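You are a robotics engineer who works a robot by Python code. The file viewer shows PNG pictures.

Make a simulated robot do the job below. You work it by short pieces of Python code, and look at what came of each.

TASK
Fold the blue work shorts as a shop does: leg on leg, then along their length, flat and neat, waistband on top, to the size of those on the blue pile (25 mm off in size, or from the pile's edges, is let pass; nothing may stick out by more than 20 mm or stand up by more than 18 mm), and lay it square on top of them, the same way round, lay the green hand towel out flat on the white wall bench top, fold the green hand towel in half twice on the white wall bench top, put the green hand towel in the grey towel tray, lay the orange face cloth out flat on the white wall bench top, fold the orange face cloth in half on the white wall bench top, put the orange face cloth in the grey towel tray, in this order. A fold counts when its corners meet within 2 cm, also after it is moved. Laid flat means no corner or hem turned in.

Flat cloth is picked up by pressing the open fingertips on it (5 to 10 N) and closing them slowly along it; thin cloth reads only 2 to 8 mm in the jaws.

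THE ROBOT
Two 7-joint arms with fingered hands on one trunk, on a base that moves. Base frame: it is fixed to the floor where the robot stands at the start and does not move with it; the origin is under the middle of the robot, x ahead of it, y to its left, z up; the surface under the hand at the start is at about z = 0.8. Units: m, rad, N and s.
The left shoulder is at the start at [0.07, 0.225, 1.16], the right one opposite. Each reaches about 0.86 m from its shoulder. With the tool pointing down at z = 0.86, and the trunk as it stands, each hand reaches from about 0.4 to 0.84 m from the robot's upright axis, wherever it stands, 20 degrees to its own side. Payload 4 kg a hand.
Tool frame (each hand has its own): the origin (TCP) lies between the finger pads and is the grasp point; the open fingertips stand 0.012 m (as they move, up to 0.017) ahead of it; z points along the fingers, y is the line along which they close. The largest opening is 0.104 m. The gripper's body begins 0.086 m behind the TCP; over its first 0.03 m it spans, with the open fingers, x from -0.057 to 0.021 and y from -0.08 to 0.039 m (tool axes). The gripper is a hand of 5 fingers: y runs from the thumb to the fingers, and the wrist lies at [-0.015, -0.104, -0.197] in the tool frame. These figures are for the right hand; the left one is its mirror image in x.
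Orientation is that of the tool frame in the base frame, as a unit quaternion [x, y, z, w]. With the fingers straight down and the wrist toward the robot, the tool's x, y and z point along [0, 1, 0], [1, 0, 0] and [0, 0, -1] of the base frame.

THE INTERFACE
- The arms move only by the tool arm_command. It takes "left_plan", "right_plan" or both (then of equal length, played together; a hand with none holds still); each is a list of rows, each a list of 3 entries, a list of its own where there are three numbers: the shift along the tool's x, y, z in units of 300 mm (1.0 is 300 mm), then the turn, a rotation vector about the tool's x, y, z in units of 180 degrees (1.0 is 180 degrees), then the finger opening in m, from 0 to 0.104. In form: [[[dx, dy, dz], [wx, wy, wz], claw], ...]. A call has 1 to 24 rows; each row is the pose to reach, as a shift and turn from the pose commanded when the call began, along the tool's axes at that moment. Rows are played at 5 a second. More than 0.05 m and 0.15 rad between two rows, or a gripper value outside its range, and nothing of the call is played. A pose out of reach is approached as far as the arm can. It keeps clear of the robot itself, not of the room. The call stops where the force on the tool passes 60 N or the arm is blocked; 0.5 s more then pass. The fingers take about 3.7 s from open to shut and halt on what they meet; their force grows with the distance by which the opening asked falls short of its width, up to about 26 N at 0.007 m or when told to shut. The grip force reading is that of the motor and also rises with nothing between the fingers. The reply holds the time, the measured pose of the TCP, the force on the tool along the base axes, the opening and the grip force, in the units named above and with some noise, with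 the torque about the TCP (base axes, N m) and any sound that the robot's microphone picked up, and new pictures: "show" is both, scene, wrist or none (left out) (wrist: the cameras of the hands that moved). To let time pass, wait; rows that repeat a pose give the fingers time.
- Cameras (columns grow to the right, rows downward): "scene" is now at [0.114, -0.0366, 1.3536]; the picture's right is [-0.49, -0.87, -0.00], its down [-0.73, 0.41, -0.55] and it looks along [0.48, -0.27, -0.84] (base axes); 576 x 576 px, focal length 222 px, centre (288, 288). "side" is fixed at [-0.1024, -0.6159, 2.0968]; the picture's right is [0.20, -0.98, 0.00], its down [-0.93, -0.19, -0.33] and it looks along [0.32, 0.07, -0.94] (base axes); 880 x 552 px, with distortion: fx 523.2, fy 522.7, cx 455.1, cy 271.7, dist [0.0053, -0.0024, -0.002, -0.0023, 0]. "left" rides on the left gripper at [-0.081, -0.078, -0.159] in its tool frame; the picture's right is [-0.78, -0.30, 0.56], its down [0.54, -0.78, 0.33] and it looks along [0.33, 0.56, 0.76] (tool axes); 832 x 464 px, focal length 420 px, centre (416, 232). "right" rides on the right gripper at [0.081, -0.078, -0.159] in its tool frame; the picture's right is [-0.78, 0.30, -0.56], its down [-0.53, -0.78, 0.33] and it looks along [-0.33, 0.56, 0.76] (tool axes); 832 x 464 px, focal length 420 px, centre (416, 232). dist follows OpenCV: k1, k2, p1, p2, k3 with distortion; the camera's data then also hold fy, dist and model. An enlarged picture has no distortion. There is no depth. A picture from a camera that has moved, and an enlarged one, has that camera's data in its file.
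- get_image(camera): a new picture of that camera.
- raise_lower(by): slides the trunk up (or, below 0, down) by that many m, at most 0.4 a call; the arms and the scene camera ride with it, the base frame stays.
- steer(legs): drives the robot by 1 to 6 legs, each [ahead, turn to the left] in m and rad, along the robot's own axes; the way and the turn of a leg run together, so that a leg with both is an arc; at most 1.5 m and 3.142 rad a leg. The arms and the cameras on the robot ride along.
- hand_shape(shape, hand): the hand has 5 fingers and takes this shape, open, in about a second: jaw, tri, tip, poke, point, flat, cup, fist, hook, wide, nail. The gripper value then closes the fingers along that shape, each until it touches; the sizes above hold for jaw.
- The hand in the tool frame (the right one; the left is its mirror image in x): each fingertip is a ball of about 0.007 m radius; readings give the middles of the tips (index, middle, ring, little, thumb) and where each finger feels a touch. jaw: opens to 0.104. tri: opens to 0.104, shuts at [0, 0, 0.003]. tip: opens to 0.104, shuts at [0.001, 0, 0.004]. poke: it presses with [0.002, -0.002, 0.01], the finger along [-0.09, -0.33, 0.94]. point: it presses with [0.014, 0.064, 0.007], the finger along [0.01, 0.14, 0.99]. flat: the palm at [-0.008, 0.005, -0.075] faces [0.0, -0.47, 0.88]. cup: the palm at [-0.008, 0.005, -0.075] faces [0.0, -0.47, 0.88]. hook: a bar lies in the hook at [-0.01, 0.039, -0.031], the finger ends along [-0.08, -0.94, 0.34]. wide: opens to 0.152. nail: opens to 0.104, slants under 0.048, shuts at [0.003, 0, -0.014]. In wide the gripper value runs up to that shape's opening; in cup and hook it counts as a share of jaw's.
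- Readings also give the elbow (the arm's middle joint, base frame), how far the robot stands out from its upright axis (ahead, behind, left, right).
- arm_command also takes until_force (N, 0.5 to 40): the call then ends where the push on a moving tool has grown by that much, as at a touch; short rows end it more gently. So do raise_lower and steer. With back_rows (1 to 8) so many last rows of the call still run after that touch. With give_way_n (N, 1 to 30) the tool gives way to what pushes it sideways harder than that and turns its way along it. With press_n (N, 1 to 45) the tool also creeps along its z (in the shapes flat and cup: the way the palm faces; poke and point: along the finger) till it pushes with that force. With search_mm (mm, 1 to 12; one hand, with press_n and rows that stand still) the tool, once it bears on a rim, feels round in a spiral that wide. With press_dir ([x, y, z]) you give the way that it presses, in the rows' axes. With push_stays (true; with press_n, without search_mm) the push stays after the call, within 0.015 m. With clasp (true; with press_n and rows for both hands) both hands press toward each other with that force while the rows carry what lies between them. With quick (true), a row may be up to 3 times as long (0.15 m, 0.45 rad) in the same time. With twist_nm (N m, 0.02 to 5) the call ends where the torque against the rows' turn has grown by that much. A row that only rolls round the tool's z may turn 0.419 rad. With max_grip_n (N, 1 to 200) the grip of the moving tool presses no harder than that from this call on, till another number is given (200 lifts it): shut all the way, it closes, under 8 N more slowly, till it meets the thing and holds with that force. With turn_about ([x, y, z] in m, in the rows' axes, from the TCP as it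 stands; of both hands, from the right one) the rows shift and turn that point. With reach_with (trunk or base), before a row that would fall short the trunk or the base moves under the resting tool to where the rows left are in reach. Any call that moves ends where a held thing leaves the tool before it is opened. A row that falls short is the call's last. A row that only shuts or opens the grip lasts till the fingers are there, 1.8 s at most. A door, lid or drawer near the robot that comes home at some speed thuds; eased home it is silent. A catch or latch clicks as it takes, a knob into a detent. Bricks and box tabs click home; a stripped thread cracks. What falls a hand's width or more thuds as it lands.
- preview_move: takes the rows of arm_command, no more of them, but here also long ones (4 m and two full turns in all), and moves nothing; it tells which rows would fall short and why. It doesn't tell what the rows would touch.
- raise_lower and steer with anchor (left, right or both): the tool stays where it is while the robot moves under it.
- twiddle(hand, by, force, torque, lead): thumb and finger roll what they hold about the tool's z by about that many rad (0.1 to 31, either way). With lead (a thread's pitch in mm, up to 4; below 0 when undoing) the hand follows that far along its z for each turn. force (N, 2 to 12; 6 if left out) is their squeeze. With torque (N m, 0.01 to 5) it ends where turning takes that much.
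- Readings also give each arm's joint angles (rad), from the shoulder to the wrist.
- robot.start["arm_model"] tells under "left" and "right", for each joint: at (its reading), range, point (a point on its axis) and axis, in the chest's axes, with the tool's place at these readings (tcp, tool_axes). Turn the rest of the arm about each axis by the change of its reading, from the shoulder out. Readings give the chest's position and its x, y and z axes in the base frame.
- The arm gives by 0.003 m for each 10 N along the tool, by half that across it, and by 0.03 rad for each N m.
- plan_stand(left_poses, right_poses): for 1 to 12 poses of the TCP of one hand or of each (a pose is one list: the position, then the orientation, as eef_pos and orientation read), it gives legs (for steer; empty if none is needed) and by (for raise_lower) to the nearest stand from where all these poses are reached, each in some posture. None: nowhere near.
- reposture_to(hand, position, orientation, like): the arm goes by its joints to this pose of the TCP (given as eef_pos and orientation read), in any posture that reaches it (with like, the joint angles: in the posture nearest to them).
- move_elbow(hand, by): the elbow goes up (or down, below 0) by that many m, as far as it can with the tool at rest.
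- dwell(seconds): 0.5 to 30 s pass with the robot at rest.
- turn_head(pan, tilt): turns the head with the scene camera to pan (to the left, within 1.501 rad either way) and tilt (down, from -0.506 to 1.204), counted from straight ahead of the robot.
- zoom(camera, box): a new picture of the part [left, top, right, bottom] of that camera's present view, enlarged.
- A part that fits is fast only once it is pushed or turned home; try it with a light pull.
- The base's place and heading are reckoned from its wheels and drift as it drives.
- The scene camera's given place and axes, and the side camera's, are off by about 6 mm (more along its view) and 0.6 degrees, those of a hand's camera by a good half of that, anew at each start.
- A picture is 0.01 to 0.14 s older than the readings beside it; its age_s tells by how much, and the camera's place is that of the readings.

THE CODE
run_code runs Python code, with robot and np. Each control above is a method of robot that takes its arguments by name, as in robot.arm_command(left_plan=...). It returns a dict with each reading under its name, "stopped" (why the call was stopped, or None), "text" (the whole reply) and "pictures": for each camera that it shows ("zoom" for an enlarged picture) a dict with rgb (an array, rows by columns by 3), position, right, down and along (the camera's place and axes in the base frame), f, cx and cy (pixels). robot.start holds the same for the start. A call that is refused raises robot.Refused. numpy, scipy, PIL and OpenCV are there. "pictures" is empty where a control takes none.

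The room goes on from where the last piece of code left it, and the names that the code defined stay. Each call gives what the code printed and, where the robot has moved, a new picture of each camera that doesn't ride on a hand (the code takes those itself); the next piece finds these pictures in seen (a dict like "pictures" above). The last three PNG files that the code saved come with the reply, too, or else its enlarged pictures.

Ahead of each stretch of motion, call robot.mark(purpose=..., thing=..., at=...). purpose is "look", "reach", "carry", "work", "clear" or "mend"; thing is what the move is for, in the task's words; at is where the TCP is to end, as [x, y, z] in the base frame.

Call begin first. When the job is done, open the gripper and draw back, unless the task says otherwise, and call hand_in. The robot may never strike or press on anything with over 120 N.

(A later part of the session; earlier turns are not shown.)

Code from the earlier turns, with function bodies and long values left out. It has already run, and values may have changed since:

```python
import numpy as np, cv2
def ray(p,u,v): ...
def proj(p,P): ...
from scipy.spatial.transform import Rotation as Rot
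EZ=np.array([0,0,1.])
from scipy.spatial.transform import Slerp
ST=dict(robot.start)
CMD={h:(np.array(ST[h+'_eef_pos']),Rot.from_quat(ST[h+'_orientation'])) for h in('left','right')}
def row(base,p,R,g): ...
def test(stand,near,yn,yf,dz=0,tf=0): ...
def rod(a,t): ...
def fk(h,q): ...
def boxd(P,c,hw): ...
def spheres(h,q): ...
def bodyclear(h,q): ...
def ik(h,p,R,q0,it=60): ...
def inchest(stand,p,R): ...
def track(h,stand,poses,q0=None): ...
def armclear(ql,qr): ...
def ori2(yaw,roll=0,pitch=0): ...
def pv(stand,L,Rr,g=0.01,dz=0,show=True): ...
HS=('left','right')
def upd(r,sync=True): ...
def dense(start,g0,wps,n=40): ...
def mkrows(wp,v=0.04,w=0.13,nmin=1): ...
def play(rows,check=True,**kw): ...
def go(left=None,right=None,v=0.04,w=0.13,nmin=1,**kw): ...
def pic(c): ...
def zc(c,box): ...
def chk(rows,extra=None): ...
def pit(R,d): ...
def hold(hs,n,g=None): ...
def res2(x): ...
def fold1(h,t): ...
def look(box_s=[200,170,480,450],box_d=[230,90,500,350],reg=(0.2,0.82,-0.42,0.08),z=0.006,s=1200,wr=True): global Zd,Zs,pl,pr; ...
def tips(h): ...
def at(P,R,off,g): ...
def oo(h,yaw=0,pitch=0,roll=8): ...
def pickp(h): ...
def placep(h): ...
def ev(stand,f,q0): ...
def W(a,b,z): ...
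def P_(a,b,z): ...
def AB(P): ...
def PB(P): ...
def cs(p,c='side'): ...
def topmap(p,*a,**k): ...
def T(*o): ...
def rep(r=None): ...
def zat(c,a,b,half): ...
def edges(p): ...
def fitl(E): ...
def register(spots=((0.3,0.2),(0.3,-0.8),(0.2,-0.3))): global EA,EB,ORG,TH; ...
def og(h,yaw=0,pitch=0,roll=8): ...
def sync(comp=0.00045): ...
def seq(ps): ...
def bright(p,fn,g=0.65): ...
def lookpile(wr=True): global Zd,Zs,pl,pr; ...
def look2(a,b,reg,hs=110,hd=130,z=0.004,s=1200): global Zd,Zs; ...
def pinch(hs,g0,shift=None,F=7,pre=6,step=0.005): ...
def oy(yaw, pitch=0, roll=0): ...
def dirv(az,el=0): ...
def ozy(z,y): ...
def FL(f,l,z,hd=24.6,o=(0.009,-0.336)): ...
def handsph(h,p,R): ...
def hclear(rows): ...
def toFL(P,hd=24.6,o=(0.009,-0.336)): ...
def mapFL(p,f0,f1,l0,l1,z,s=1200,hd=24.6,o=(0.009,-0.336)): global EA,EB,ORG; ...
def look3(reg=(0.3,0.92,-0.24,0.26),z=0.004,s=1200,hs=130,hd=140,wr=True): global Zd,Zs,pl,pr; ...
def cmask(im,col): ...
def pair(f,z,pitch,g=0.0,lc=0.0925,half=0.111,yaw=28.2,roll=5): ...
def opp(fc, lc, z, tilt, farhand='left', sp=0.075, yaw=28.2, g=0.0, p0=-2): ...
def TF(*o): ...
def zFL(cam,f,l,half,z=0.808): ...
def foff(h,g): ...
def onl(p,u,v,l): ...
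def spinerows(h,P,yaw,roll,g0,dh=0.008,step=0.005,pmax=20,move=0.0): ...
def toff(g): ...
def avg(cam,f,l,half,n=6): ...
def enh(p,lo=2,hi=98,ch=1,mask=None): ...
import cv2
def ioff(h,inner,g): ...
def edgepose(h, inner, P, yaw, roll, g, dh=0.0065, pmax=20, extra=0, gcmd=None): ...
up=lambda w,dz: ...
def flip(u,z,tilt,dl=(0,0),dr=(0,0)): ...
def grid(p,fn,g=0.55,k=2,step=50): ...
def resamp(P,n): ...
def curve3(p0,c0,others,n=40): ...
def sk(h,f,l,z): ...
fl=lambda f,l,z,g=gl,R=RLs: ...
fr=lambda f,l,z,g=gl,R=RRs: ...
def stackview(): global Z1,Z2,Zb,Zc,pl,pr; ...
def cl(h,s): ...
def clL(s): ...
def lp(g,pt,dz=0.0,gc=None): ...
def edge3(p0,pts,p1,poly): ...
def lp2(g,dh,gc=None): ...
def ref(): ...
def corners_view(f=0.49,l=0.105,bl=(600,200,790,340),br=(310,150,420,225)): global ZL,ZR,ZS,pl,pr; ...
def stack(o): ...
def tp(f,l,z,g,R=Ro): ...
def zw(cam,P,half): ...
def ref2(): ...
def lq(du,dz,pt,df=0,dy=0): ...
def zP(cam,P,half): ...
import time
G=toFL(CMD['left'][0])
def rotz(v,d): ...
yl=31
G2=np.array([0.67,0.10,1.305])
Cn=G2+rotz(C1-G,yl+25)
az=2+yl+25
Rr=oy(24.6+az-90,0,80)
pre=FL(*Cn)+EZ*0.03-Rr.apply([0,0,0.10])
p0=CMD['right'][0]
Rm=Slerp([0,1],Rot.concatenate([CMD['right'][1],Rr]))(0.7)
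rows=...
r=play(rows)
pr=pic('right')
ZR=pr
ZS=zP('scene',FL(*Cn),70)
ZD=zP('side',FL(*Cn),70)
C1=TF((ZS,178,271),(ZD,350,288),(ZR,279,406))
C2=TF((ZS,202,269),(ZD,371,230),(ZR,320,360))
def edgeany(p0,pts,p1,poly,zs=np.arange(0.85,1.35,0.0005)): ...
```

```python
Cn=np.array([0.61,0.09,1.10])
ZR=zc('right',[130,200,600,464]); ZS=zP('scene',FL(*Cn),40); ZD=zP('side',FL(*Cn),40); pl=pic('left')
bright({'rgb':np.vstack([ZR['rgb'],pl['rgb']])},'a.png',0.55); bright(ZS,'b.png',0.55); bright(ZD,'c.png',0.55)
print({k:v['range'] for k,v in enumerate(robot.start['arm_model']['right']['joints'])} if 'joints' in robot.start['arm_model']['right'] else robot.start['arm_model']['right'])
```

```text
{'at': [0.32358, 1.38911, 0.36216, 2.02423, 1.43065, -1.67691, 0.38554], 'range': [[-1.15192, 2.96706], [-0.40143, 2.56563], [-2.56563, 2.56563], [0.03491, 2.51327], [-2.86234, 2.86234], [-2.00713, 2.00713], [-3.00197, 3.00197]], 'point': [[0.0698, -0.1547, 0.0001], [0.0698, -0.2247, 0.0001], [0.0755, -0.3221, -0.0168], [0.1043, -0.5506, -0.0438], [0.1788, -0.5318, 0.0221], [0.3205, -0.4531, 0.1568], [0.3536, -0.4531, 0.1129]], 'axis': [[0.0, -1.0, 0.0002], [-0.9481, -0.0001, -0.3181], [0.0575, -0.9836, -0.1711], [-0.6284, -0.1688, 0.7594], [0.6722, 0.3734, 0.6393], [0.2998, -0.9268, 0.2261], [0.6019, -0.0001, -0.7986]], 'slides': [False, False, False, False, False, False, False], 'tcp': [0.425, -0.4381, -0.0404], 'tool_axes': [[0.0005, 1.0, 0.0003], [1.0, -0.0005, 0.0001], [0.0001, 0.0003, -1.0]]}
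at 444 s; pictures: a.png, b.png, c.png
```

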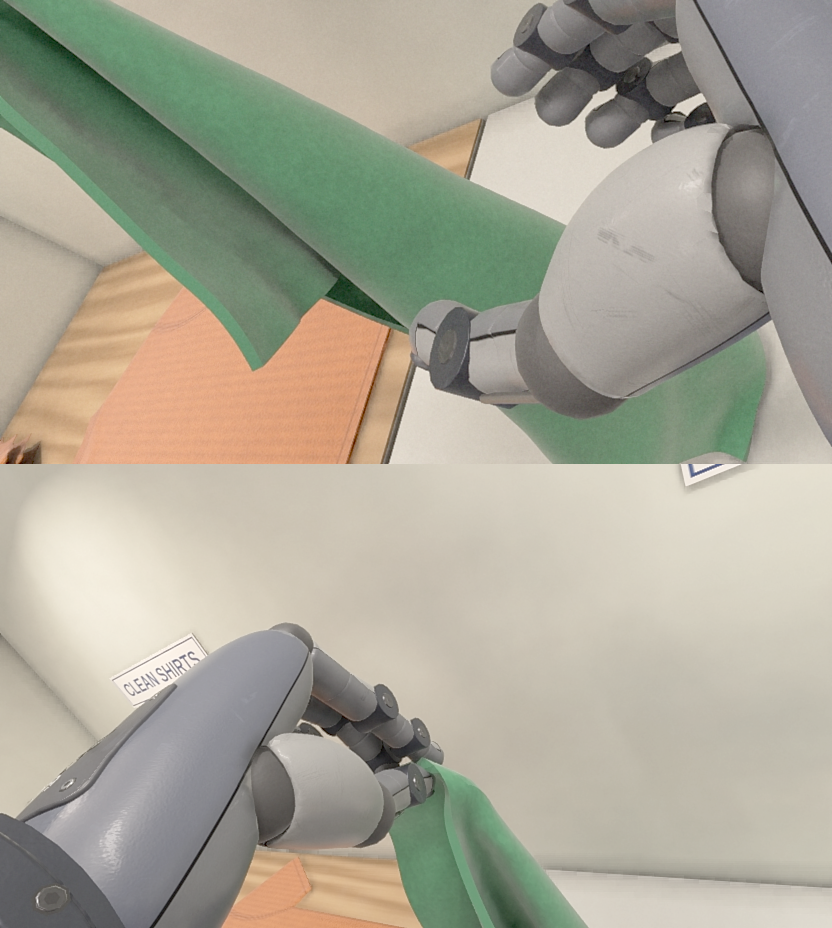

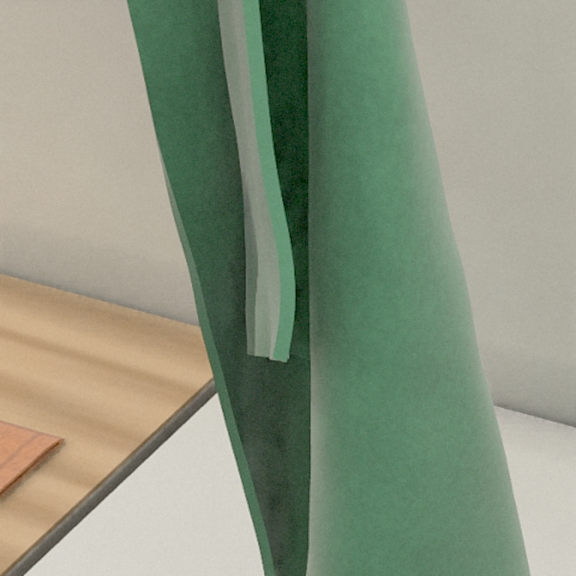

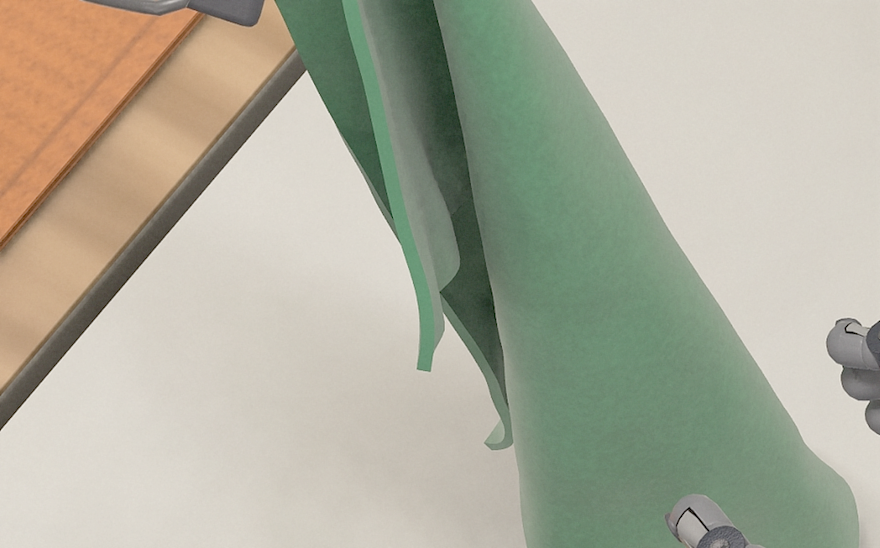

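```python
C1=TF((ZS,279,360),(ZD,424,371),(ZR,256,370)); C2=TF((ZS,248,354),(ZD,458,270),(ZR,338,279))
print('az',np.degrees(np.arctan2(*(C2-C1)[[1,0]])))
E=edgeany(ZR,[(225,325),(180,283),(60,165)],ZS,[(279,360),(287,290),(280,230),(262,140),(250,0)])
# visual hull of the bulge
def hull(z):
    F,L=np.meshgrid(np.arange(0.55,0.75,0.004),np.arange(0.0,0.2,0.004),indexing='ij'); X=np.array([FL(f,l,z) for f,l in zip(F.ravel(),L.ravel())]); ok=np.ones(len(X),bool)
    for p,poly in ((ZS,[(310,0),(406,0),(465,280),(530,575),(310,575)]),(ZD,[(435,0),(540,0),(810,450),(858,520),(520,547),(495,290)]),(ZR,[(30,0),(100,0),(560,225),(770,370),(555,463),(405,315),(220,160)])):
        uv=proj(p,X); m=np.zeros(p['rgb'].shape[:2],np.uint8); cv2.fillPoly(m,[np.array(poly)],1); ins=(uv[:,0]>=0)&(uv[:,0]<m.shape[1])&(uv[:,1]>=0)&(uv[:,1]<m.shape[0])
        ok&=ins&(m[np.clip(uv[:,1].astype(int),0,m.shape[0]-1),np.clip(uv[:,0].astype(int),0,m.shape[1]-1)]>0)
    P=np.c_[F.ravel(),L.ravel()][ok]; return P[cv2.convexHull(P.astype(np.float32),returnPoints=False)[:,0]]
print(hull(1.10).round(3).tolist())
```

```text
[0.5783 0.0909 1.0964] [0.0013 0.0007 0.002 ]
[0.649  0.1091 1.0538] [0.0067 0.0063 0.0051]
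az 14.397677501406582
[0.5872 0.087  1.1151] 0.6 | [0.596  0.089  1.1337] 0.3 | [0.6169 0.0896 1.1847] 20.2 | 
[[0.718, 0.092], [0.69, 0.092], [0.65, 0.088], [0.598, 0.048], [0.578, 0.032], [0.59, 0.032], [0.642, 0.04], [0.666, 0.044], [0.69, 0.06], [0.718, 0.08]]
at 444 s; pictures: none, as the robot has not moved
```

```python
az=47; Rr=oy(24.6+az-90,0,72); g=0.055
def ifo(g): return np.array([0,0.007+g/2,0.004])
Pf=FL(0.619,0.084,1.109)
w=at(Pf,Rr,ifo(g),g); zdir=Rr.apply([0,0,1])
wp=[(w[0]-zdir*0.06-dirv(24.6)*0.008,Rr,g),w]
rows=mkrows({'right':wp},v=0.022,w=0.1); print(len(rows['right']),chk(rows))
print(hclear({'right':rows['right'],'left':[(CMD['left'][0],CMD['left'][1],0.0)]*len(rows['right'])}).min())
robot.mark(purpose='mend',thing='green hand towel',at=list(map(float,w[0])))
r=play(rows); rep(r)
ZR=zc('right',[200,150,620,420]); ZS=zP('scene',FL(*Cn),45); ZD=zP('side',FL(*Cn),40)
bright(ZR,'a.png',0.55); bright(ZS,'b.png',0.55); bright(ZD,'c.png',0.55)
```

```text
8 every row is in reach
0.104
left [0.5765 0.0317 1.3055] F [-0.5  2.4 -0.3] open 0.0 gf 26.2 q [ 2.1   0.6  -1.56  1.61  0.94 -1.12  1.31]
right [0.5041 0.0054 1.11  ] F [-0.5 -0.5  1.5] open 0.0547 gf 0.0 q [ 1.27  0.17 -1.29  1.89  0.04 -1.57  2.64]
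t 446.6 stopped None chest [ 0.009 -0.336  1.161] hd 24.6
at 447 s; pictures: scene, side, a.png, b.png, c.png
```

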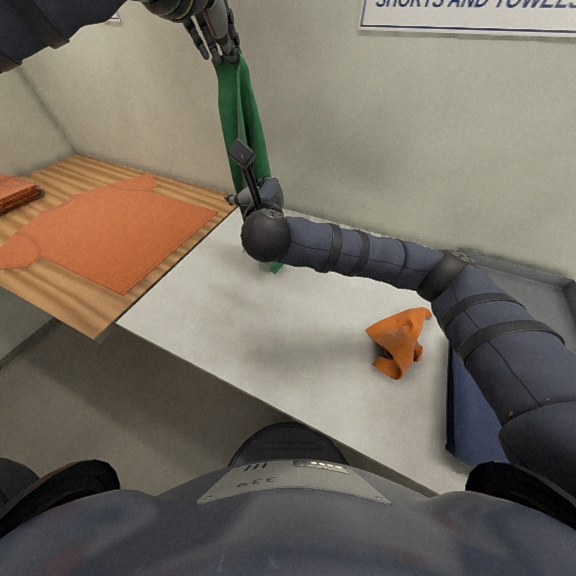

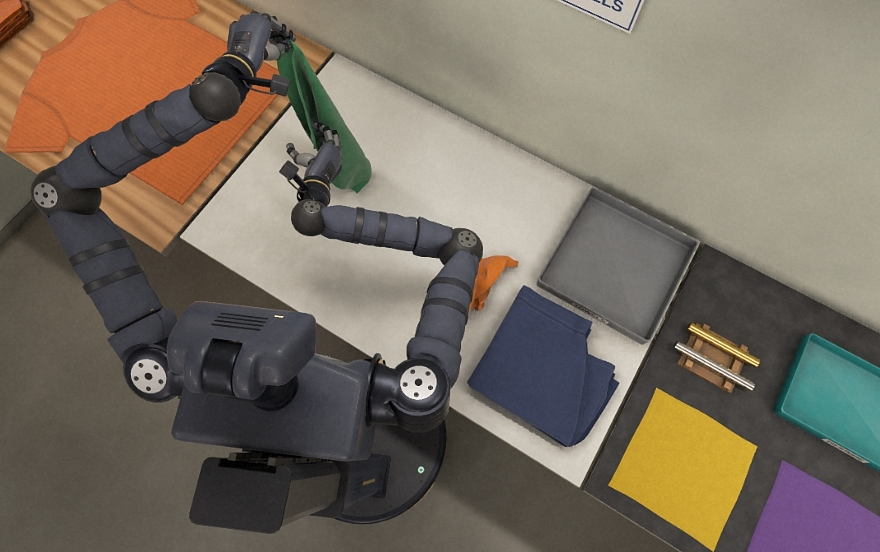

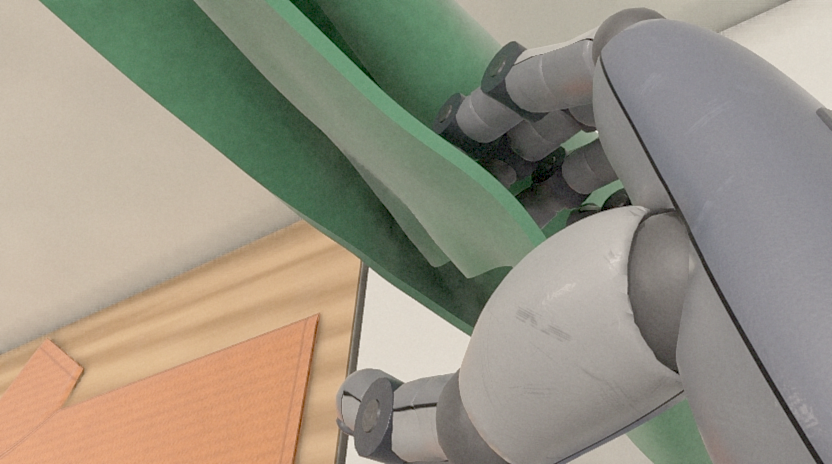

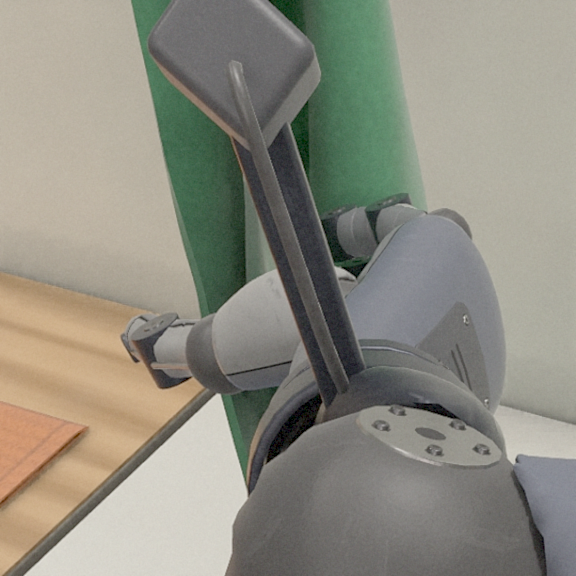

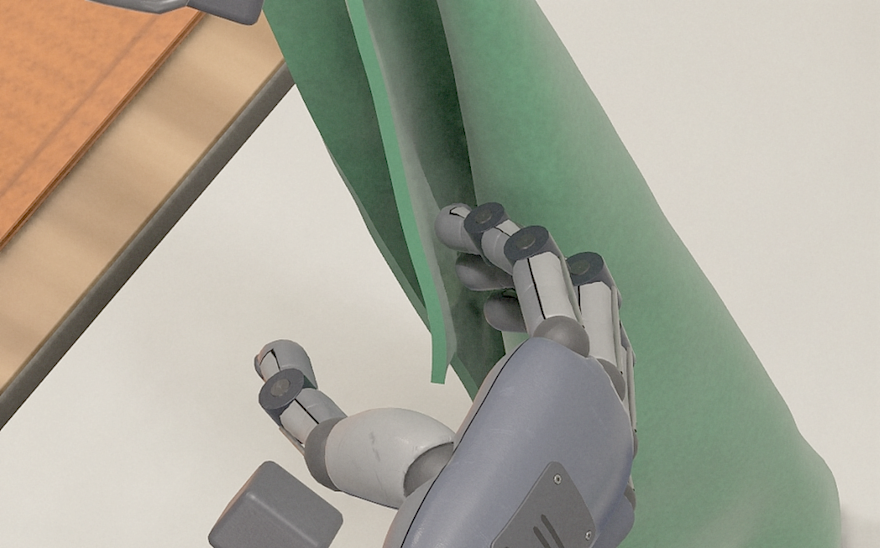

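```python
Pf2=FL(0.624,0.092,1.108)
rows={'right':[at(Pf+(Pf2-Pf)*min(1,(k+1)/3),Rr,ifo(g),g) for k,g in enumerate((0.047,0.039,0.031,0.023,0.015,0.008))]+[at(Pf2,Rr,ifo(0.002),0.0)]*2}
robot.mark(purpose='mend',thing='green hand towel',at=list(map(float,Pf2)))
r=play(rows); rep(r); print(np.array(ST['right_fingertips']))
ZR=zc('right',[200,150,620,420]); ZD=zP('side',FL(*Cn),40)
bright(ZR,'a.png',0.55); bright(ZD,'c.png',0.55)
```

```text
left [0.5766 0.0321 1.3053] F [-0.9  2.1 -0.3] open 0.0 gf 26.4 q [ 2.09  0.6  -1.56  1.62  0.94 -1.12  1.31]
right [0.5309 0.0062 1.1088] F [-2.4  1.7  1.4] open 0.0 gf 0.0 q [ 1.27  0.2  -1.28  1.83  0.06 -1.49  2.63]
t 449.3 stopped None chest [ 0.009 -0.335  1.163] hd 24.6
[[ 0.0057  0.0064  0.0039]
 [-0.0111  0.0058  0.0046]
 [-0.0266  0.0056  0.0011]
 [-0.0432  0.0045 -0.0126]
 [-0.0002 -0.01    0.0027]]
at 450 s; pictures: scene, side, a.png, c.png
```

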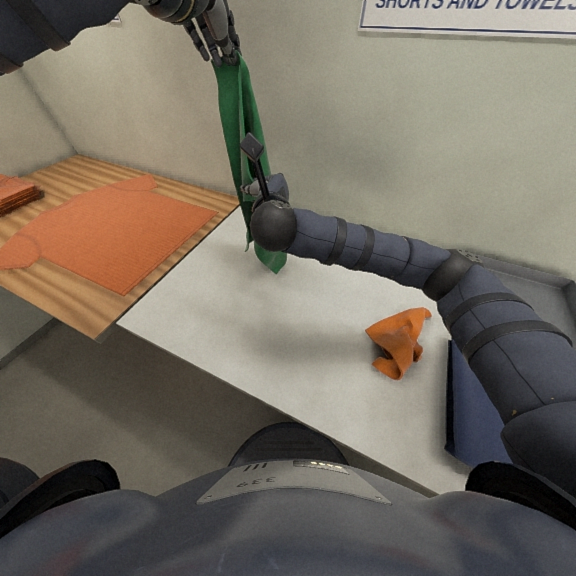

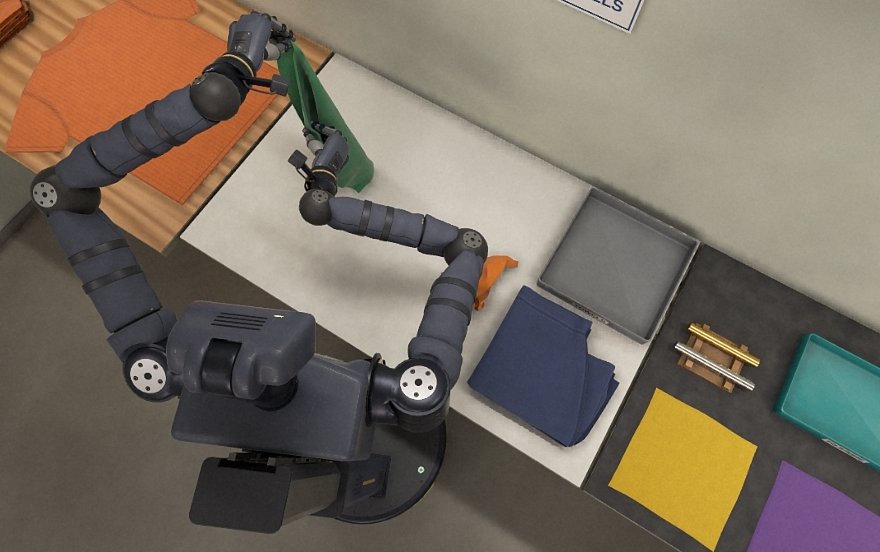

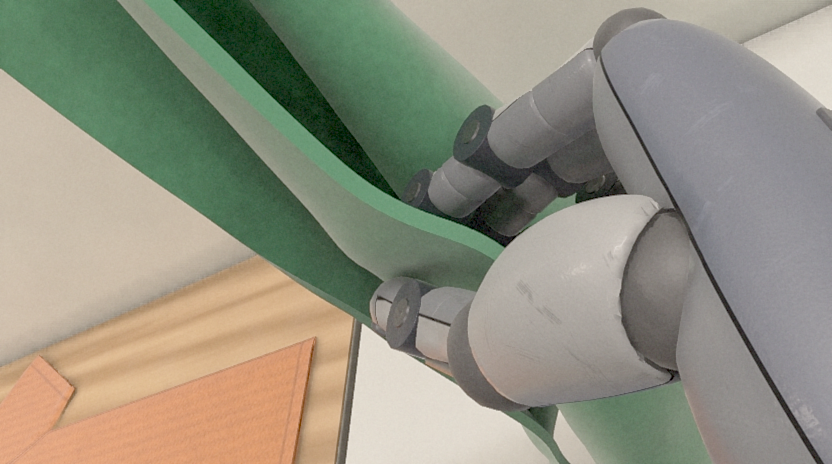

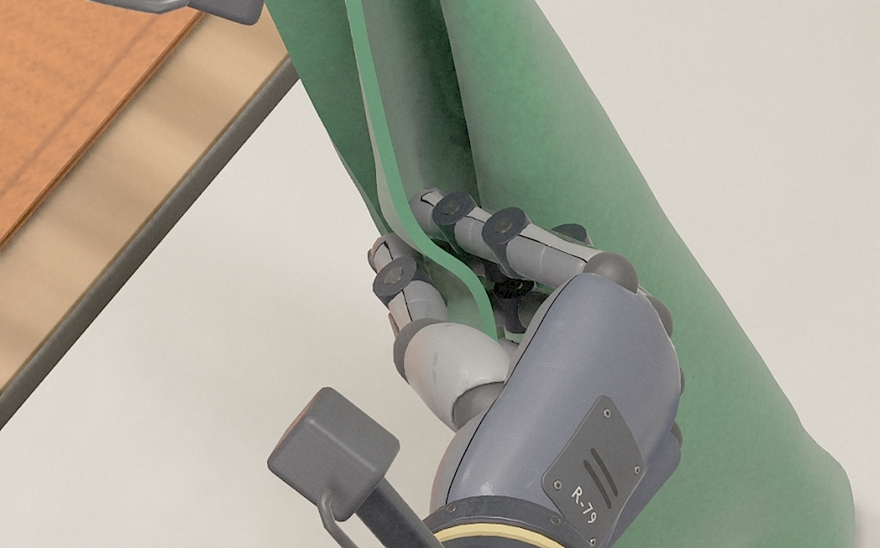

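```python
r=play(hold(['right'],2,0.0)); rep(r); print(np.array(ST['right_fingertips'])); print(r['text'][-900:])
ZR=zc('right',[200,150,620,420]); ZD=zP('side',FL(*Cn),40)
bright(ZR,'a.png',0.55); bright(ZD,'c.png',0.55)
```

```text
left [0.5767 0.0319 1.3052] F [-0.9  1.9 -0.4] open 0.0 gf 26.0 q [ 2.09  0.6  -1.56  1.62  0.94 -1.12  1.31]
right [0.5309 0.0061 1.109 ] F [-2.5  1.8  1.4] open 0.0 gf 25.7 q [ 1.27  0.2  -1.28  1.84  0.06 -1.49  2.63]
t 452.8 stopped None chest [ 0.01  -0.336  1.163] hd 24.6
[[ 0.0075  0.004   0.0049]
 [-0.0108  0.0036  0.0051]
 [-0.0267 -0.0007  0.0007]
 [-0.0419  0.0019 -0.0118]
 [-0.0014 -0.0079  0.0039]]
elbow: [0.186, 0.09, 1.305]
right_eef_pos: [0.5039, -0.1931, 1.109]
right_orientation: [0.734, 0.342, 0.53, -0.251]
right_force: [-1.7, 2.6, 1.4]
right_mean force: [-1.68, 2.54, 1.4]
right_torque: [-0.06, 0.31, -0.56]
right_opening: 0.0
right_gripper_force: 25.7
right_shape: jaw
right_fingertips: [[0.0075, 0.004, 0.0049], [-0.0108, 0.0036, 0.0051], [-0.0267, -0.0007, 0.0007], [-0.0419, 0.0019, -0.0118], [-0.0014, -0.0079, 0.0039]]
right_joint angles: [1.274, 0.204, -1.279, 1.836, 0.061, -1.489, 2.628]
right_elbow: [0.293, -0.573, 1.073]
right joints allow a turn about the tool's z of: [1.396, -4.189]
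trunk travel left (down, up): [-0.657, 0.283]
robot x, y, heading: [-0.1036, -0.3237, 0.058]
stands out: [0.69, 0.27, 0.46, 0.33]
chest position: [-0.1058, -0.3223, 1.1631]
chest axes: [[0.9983, 0.0578, -0.0003], [-0.0578, 0.9983, -0.0001], [0.0003, 0.0001, 1.0]]
head pan, tilt: [0.0, 0.901]
at 453 s; pictures: scene, side, a.png, c.png
```

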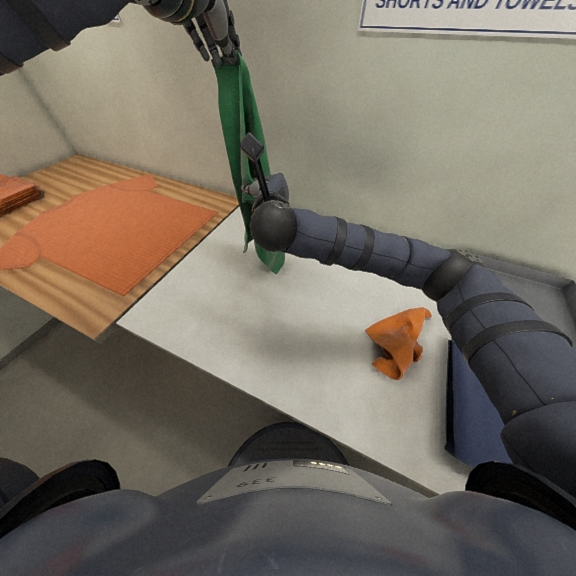

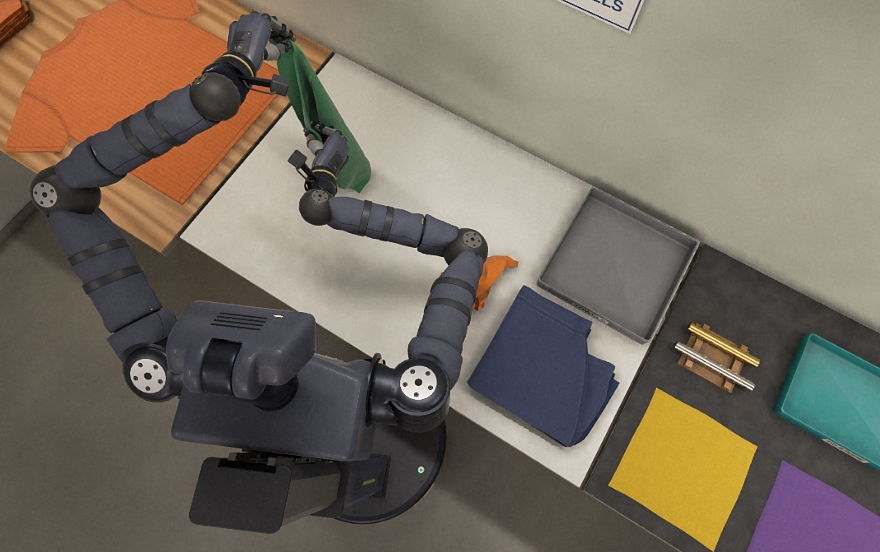

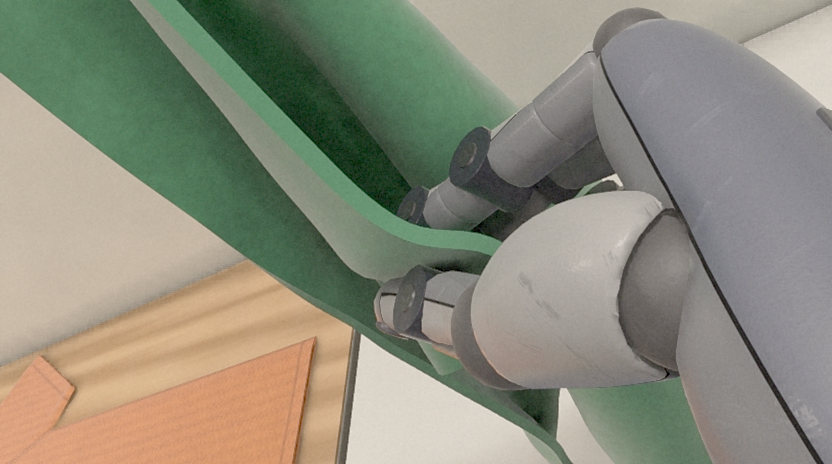

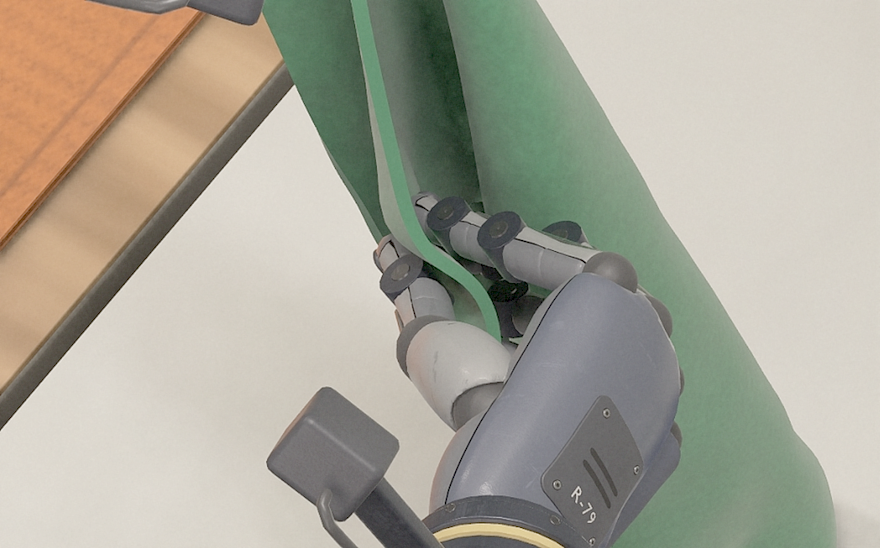

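```python
sync()
HD=24.6
def gp(h): 
    t=tips(h); return (t[0]+t[4])/2 if h=='left' else (t[0]*0.25+t[1]*0.25+t[4]*0.5)
GO={h:Rot.from_quat(ST[h+'_orientation']).inv().apply(gp(h)-np.array(ST[h+'_eef_pos'])) for h in HS}; print(GO)
gl,gr=toFL(gp('left')),toFL(gp('right')); print(gl,gr,np.linalg.norm(gl-gr))
def two(f,z,pitch,lc=0.03,half=0.104,roll=12,toe=8,g=0.0,yaw=0):
    c=FL(f,lc,z); e=dirv(HD+yaw+90); o={}
    for h,s in (('left',1),('right',-1)):
        R=pit(oy(HD+yaw-s*toe,0,-s*roll),0); R=Rot.from_rotvec(-e*np.radians(pitch))*R
        o[h]=at(c+s*e*half,R,GO[h],g)
    return o
end=two(0.56,1.255,25); m0=(gl+gr)/2; v0=(gl-gr); d0=np.linalg.norm(v0)
ps=[]
for s in (0.33,0.66):
    v=v0/d0*np.cos(s*np.pi/2)+np.array([0,1,0])*np.sin(s*np.pi/2); v=v/np.linalg.norm(v)*(d0-0.004); m=m0+(np.array([0.56,0.03,1.255])-m0)*s+np.array([0,0,0.02])*np.sin(s*np.pi)
    ps.append({h:at(FL(*(m+sg_*v/2)),Slerp([0,1],Rot.concatenate([CMD[h][1],end[h][1]]))(s),GO[h],0) for h,sg_ in (('left',1),('right',-1))})
ps.append(end)
rows=mkrows(seq(ps),v=0.025,w=0.1); print(len(rows['left']),hclear(rows))
later=[two(0.42,1.235,20),two(0.52,1.17,10),two(0.69,1.03,5),two(0.60,0.97,20),two(0.48,0.83,40)]
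print(chk(rows,seq(later))); print(hclear(seq(later)))
print(end['left'][1].apply([0,0,1])@dirv(HD))
```

```text
{'left': array([-0.0027 ,  0.0047 ,  0.00385]), 'right': array([-0.001525, -0.00205 ,  0.00445 ])}
[0.67528649 0.09522488 1.30544212] [0.61795677 0.09797521 1.1061752 ] 0.20736818982535418
14 [0.109 0.106 0.104 0.102 0.099 0.097 0.095 0.094 0.093 0.092 0.09  0.089
 0.088 0.087]
every row is in reach
[0.087 0.087 0.087 0.087 0.087]
0.3871583751583806
at 454 s; pictures: scene, side
```

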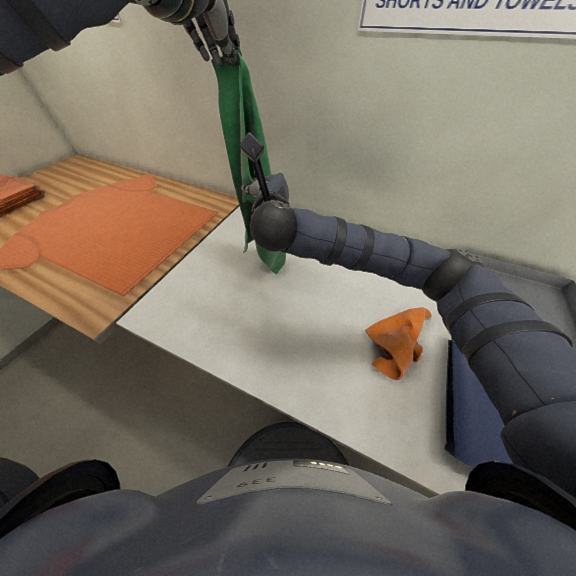

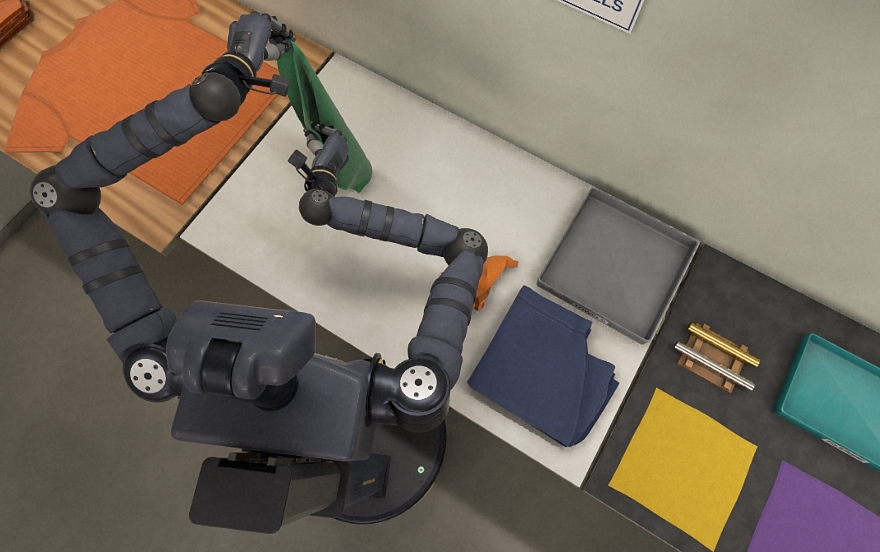

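```python
end=two(0.43,1.25,22); ps=[]
for s in (0.33,0.66):
    v=v0/d0*np.cos(s*np.pi/2)+np.array([0,1,0])*np.sin(s*np.pi/2); v=v/np.linalg.norm(v)*(d0-0.004); m=m0+(np.array([0.43,0.03,1.25])-m0)*s+np.array([0.02,0,0.025])*np.sin(s*np.pi)
    ps.append({h:at(FL(*(m+sg_*v/2)),Slerp([0,1],Rot.concatenate([CMD[h][1],end[h][1]]))(s),GO[h],0) for h,sg_ in (('left',1),('right',-1))})
ps.append(end)
rows=mkrows(seq(ps),v=0.02,w=0.08); print(len(rows['left']),hclear(rows).min(),chk(rows))
robot.mark(purpose='mend',thing='green hand towel',at=list(map(float,end['right'][0])))
r=play(rows); rep(r); time.sleep(0.5)
pl=pic('left'); pr=pic('right'); bright({'rgb':np.vstack([pl['rgb'],pr['rgb']])},'a.png',0.8)
ZS=zP('scene',FL(0.43,0.03,1.02),150); bright(ZS,'b.png',0.7)
ZD=zP('side',FL(0.43,0.03,1.0),90); bright(ZD,'c.png',0.7)
```

```text
17 0.087 every row is in reach
left [ 0.3369 -0.0333  1.2525] F [ 0.5  0.8 -0.4] open 0.0 gf 25.6 q [ 2.3   1.03 -1.41  2.29  1.48 -1.36  1.25]
right [ 0.4295 -0.2231  1.2546] F [-0.4  0.3  0.3] open 0.0 gf 25.7 q [ 1.94  0.7  -1.02  2.24  1.28 -1.69  1.37]
t 457.8 stopped None chest [ 0.009 -0.336  1.162] hd 24.6
at 459 s; pictures: scene, side, a.png, b.png, c.png
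```

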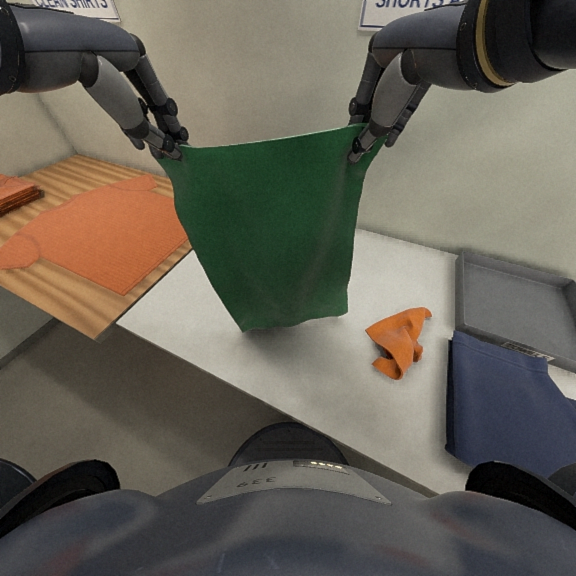

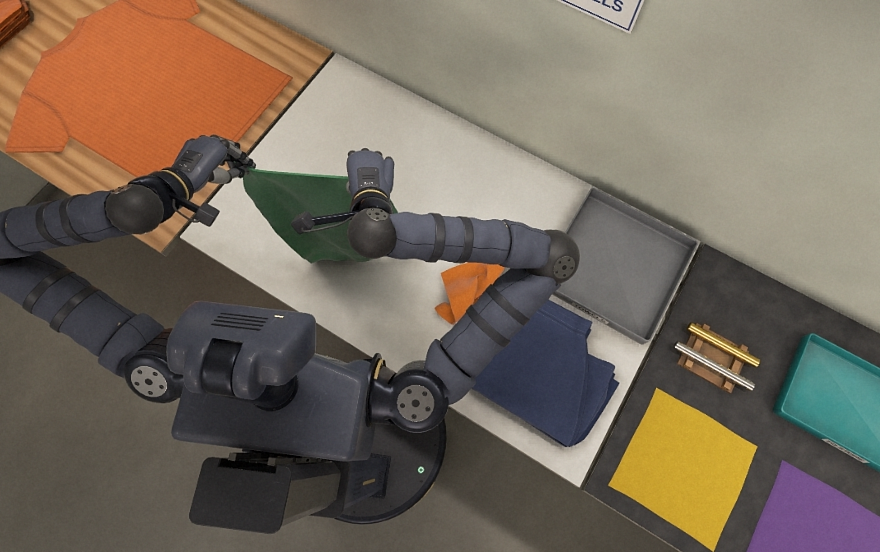

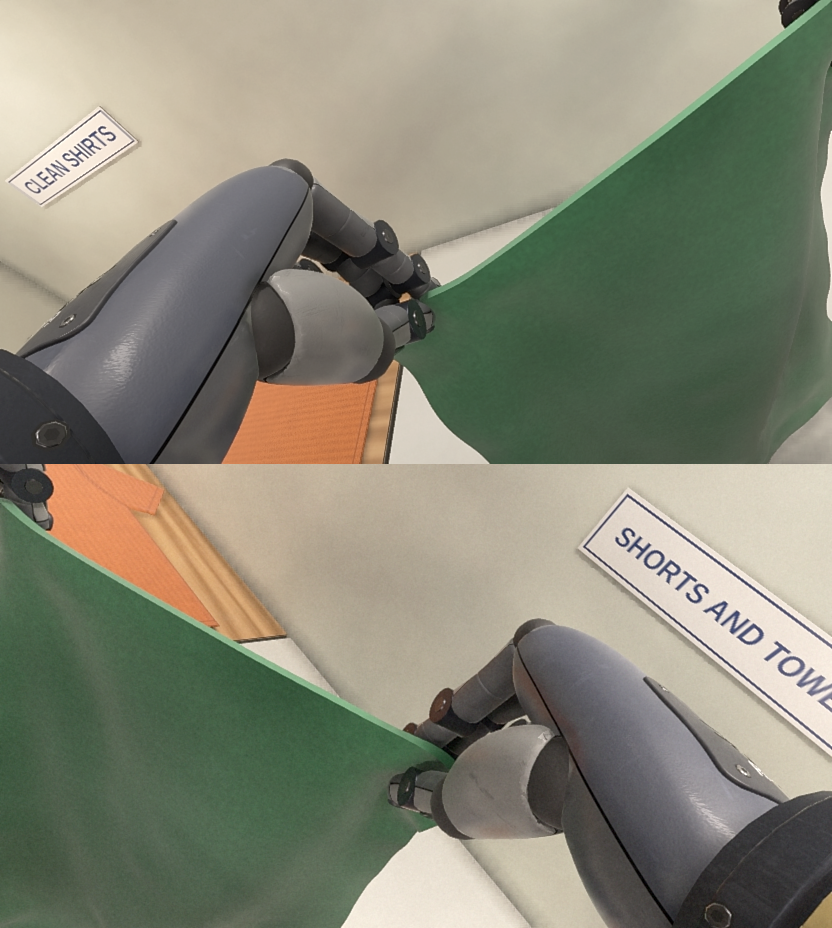

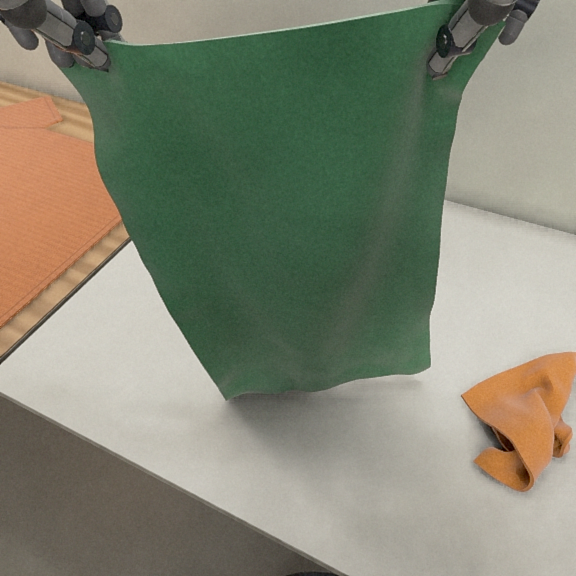

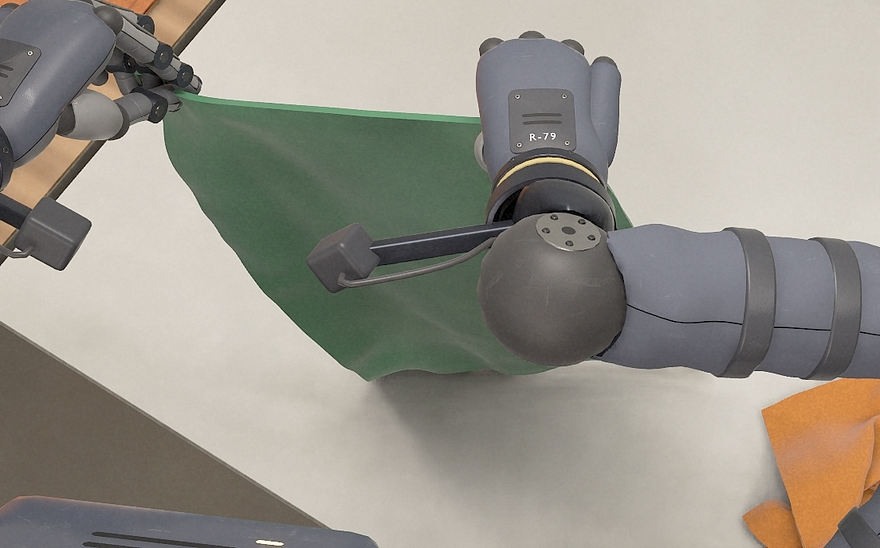

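```python
ZS=zP('scene',FL(0.44,0.03,0.81),70); bright(ZS,'a.png',0.7)
ZD=zP('side',FL(0.44,0.06,0.81),40); bright(ZD,'b.png',0.7)
Z1=zP('scene',gp('left'),50); Z2=zP('scene',gp('right'),50); bright({'rgb':np.hstack([Z1['rgb'],Z2['rgb']])},'c.png',0.55)
print(toFL(gp('left')),toFL(gp('right')))
```

```text
[0.42941059 0.13429106 1.25130798] [ 0.42977515 -0.07292682  1.24952883]
at 461 s; pictures: a.png, b.png, c.png
```

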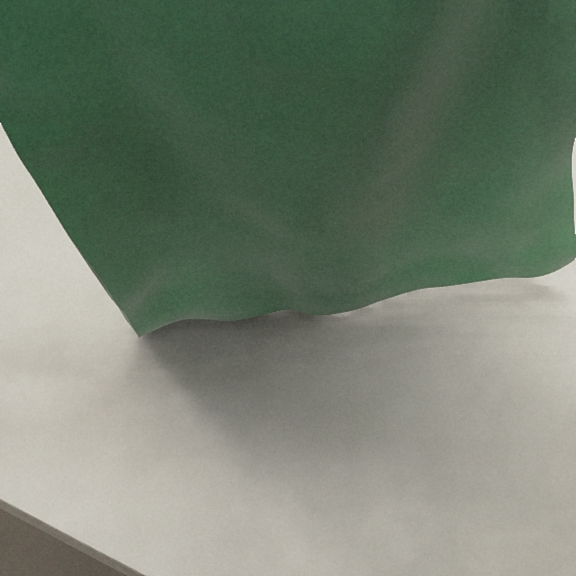

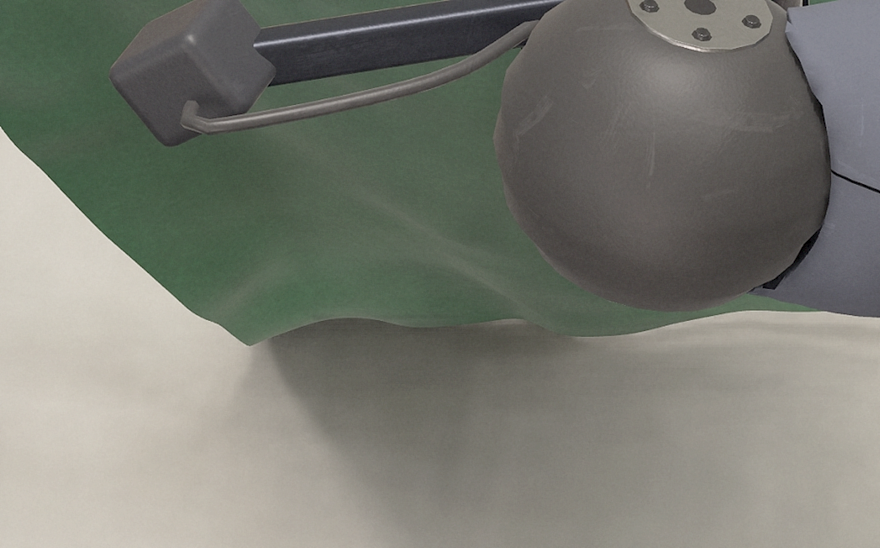

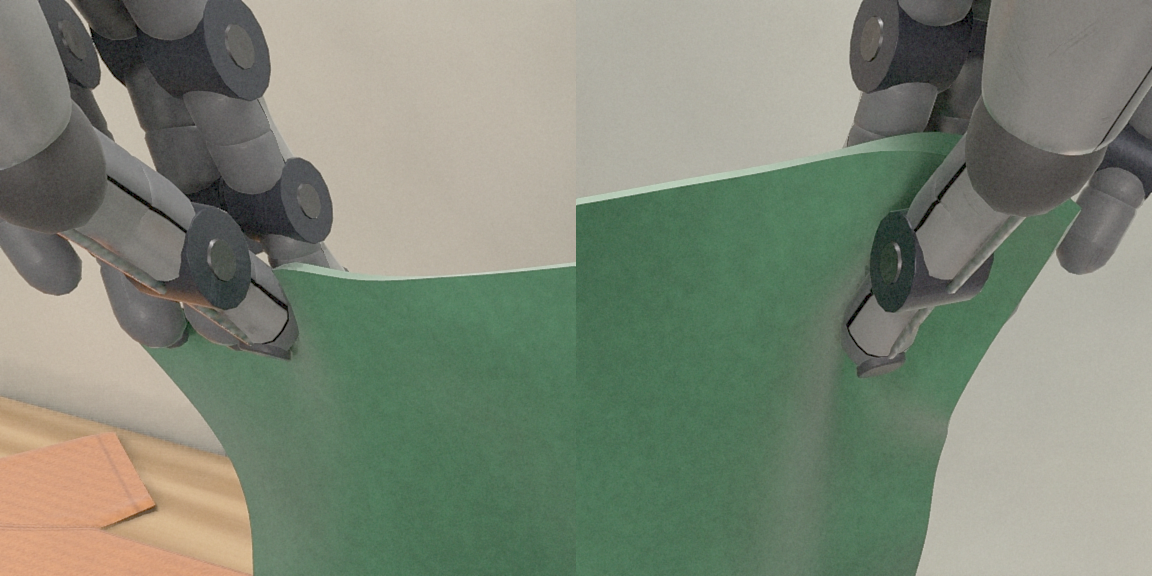

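```python
def two2(f,z,pitch,dzr=-0.028,dfr=0,**k):
    o=two(f,z,pitch,half=0.103,**k); o['right']=(o['right'][0]+EZ*dzr+dirv(HD)*dfr,o['right'][1],o['right'][2]); return o
ps=[two2(0.455,1.245,20,dzr=-0.02),two2(0.51,1.22,17),two2(0.605,1.16,14),two2(0.68,1.09,12),two2(0.735,1.03,12,dzr=-0.026,dfr=-0.006)]
rows=mkrows(seq(ps),v=0.025,w=0.08); print(len(rows['left']),hclear(rows).min(),chk(rows))
robot.mark(purpose='work',thing='green hand towel',at=list(map(float,ps[-1]['right'][0])))
r=play(rows); rep(r)
pl=pic('left'); pr=pic('right'); bright({'rgb':np.vstack([pl['rgb'],pr['rgb']])},'a.png',0.8)
ZS=zP('scene',FL(0.55,0.03,0.81),85); bright(ZS,'b.png',0.7)
ZD=zP('side',FL(0.55,0.03,0.81),70); bright(ZD,'c.png',0.7)
```

```text
16 0.086 every row is in reach
left [0.6146 0.0924 1.0326] F [0.4 0.7 0.3] open 0.0 gf 26.5 q [ 1.7   0.61 -1.67  1.33  1.26 -0.79  0.79]
right [ 0.702  -0.0974  1.0099] F [-0.7  0.9  0.2] open 0.0 gf 25.5 q [ 1.46  0.46 -1.33  1.3   0.96 -0.97  0.83]
t 464.7 stopped None chest [ 0.009 -0.336  1.161] hd 24.6
at 466 s; pictures: scene, side, a.png, b.png, c.png
```

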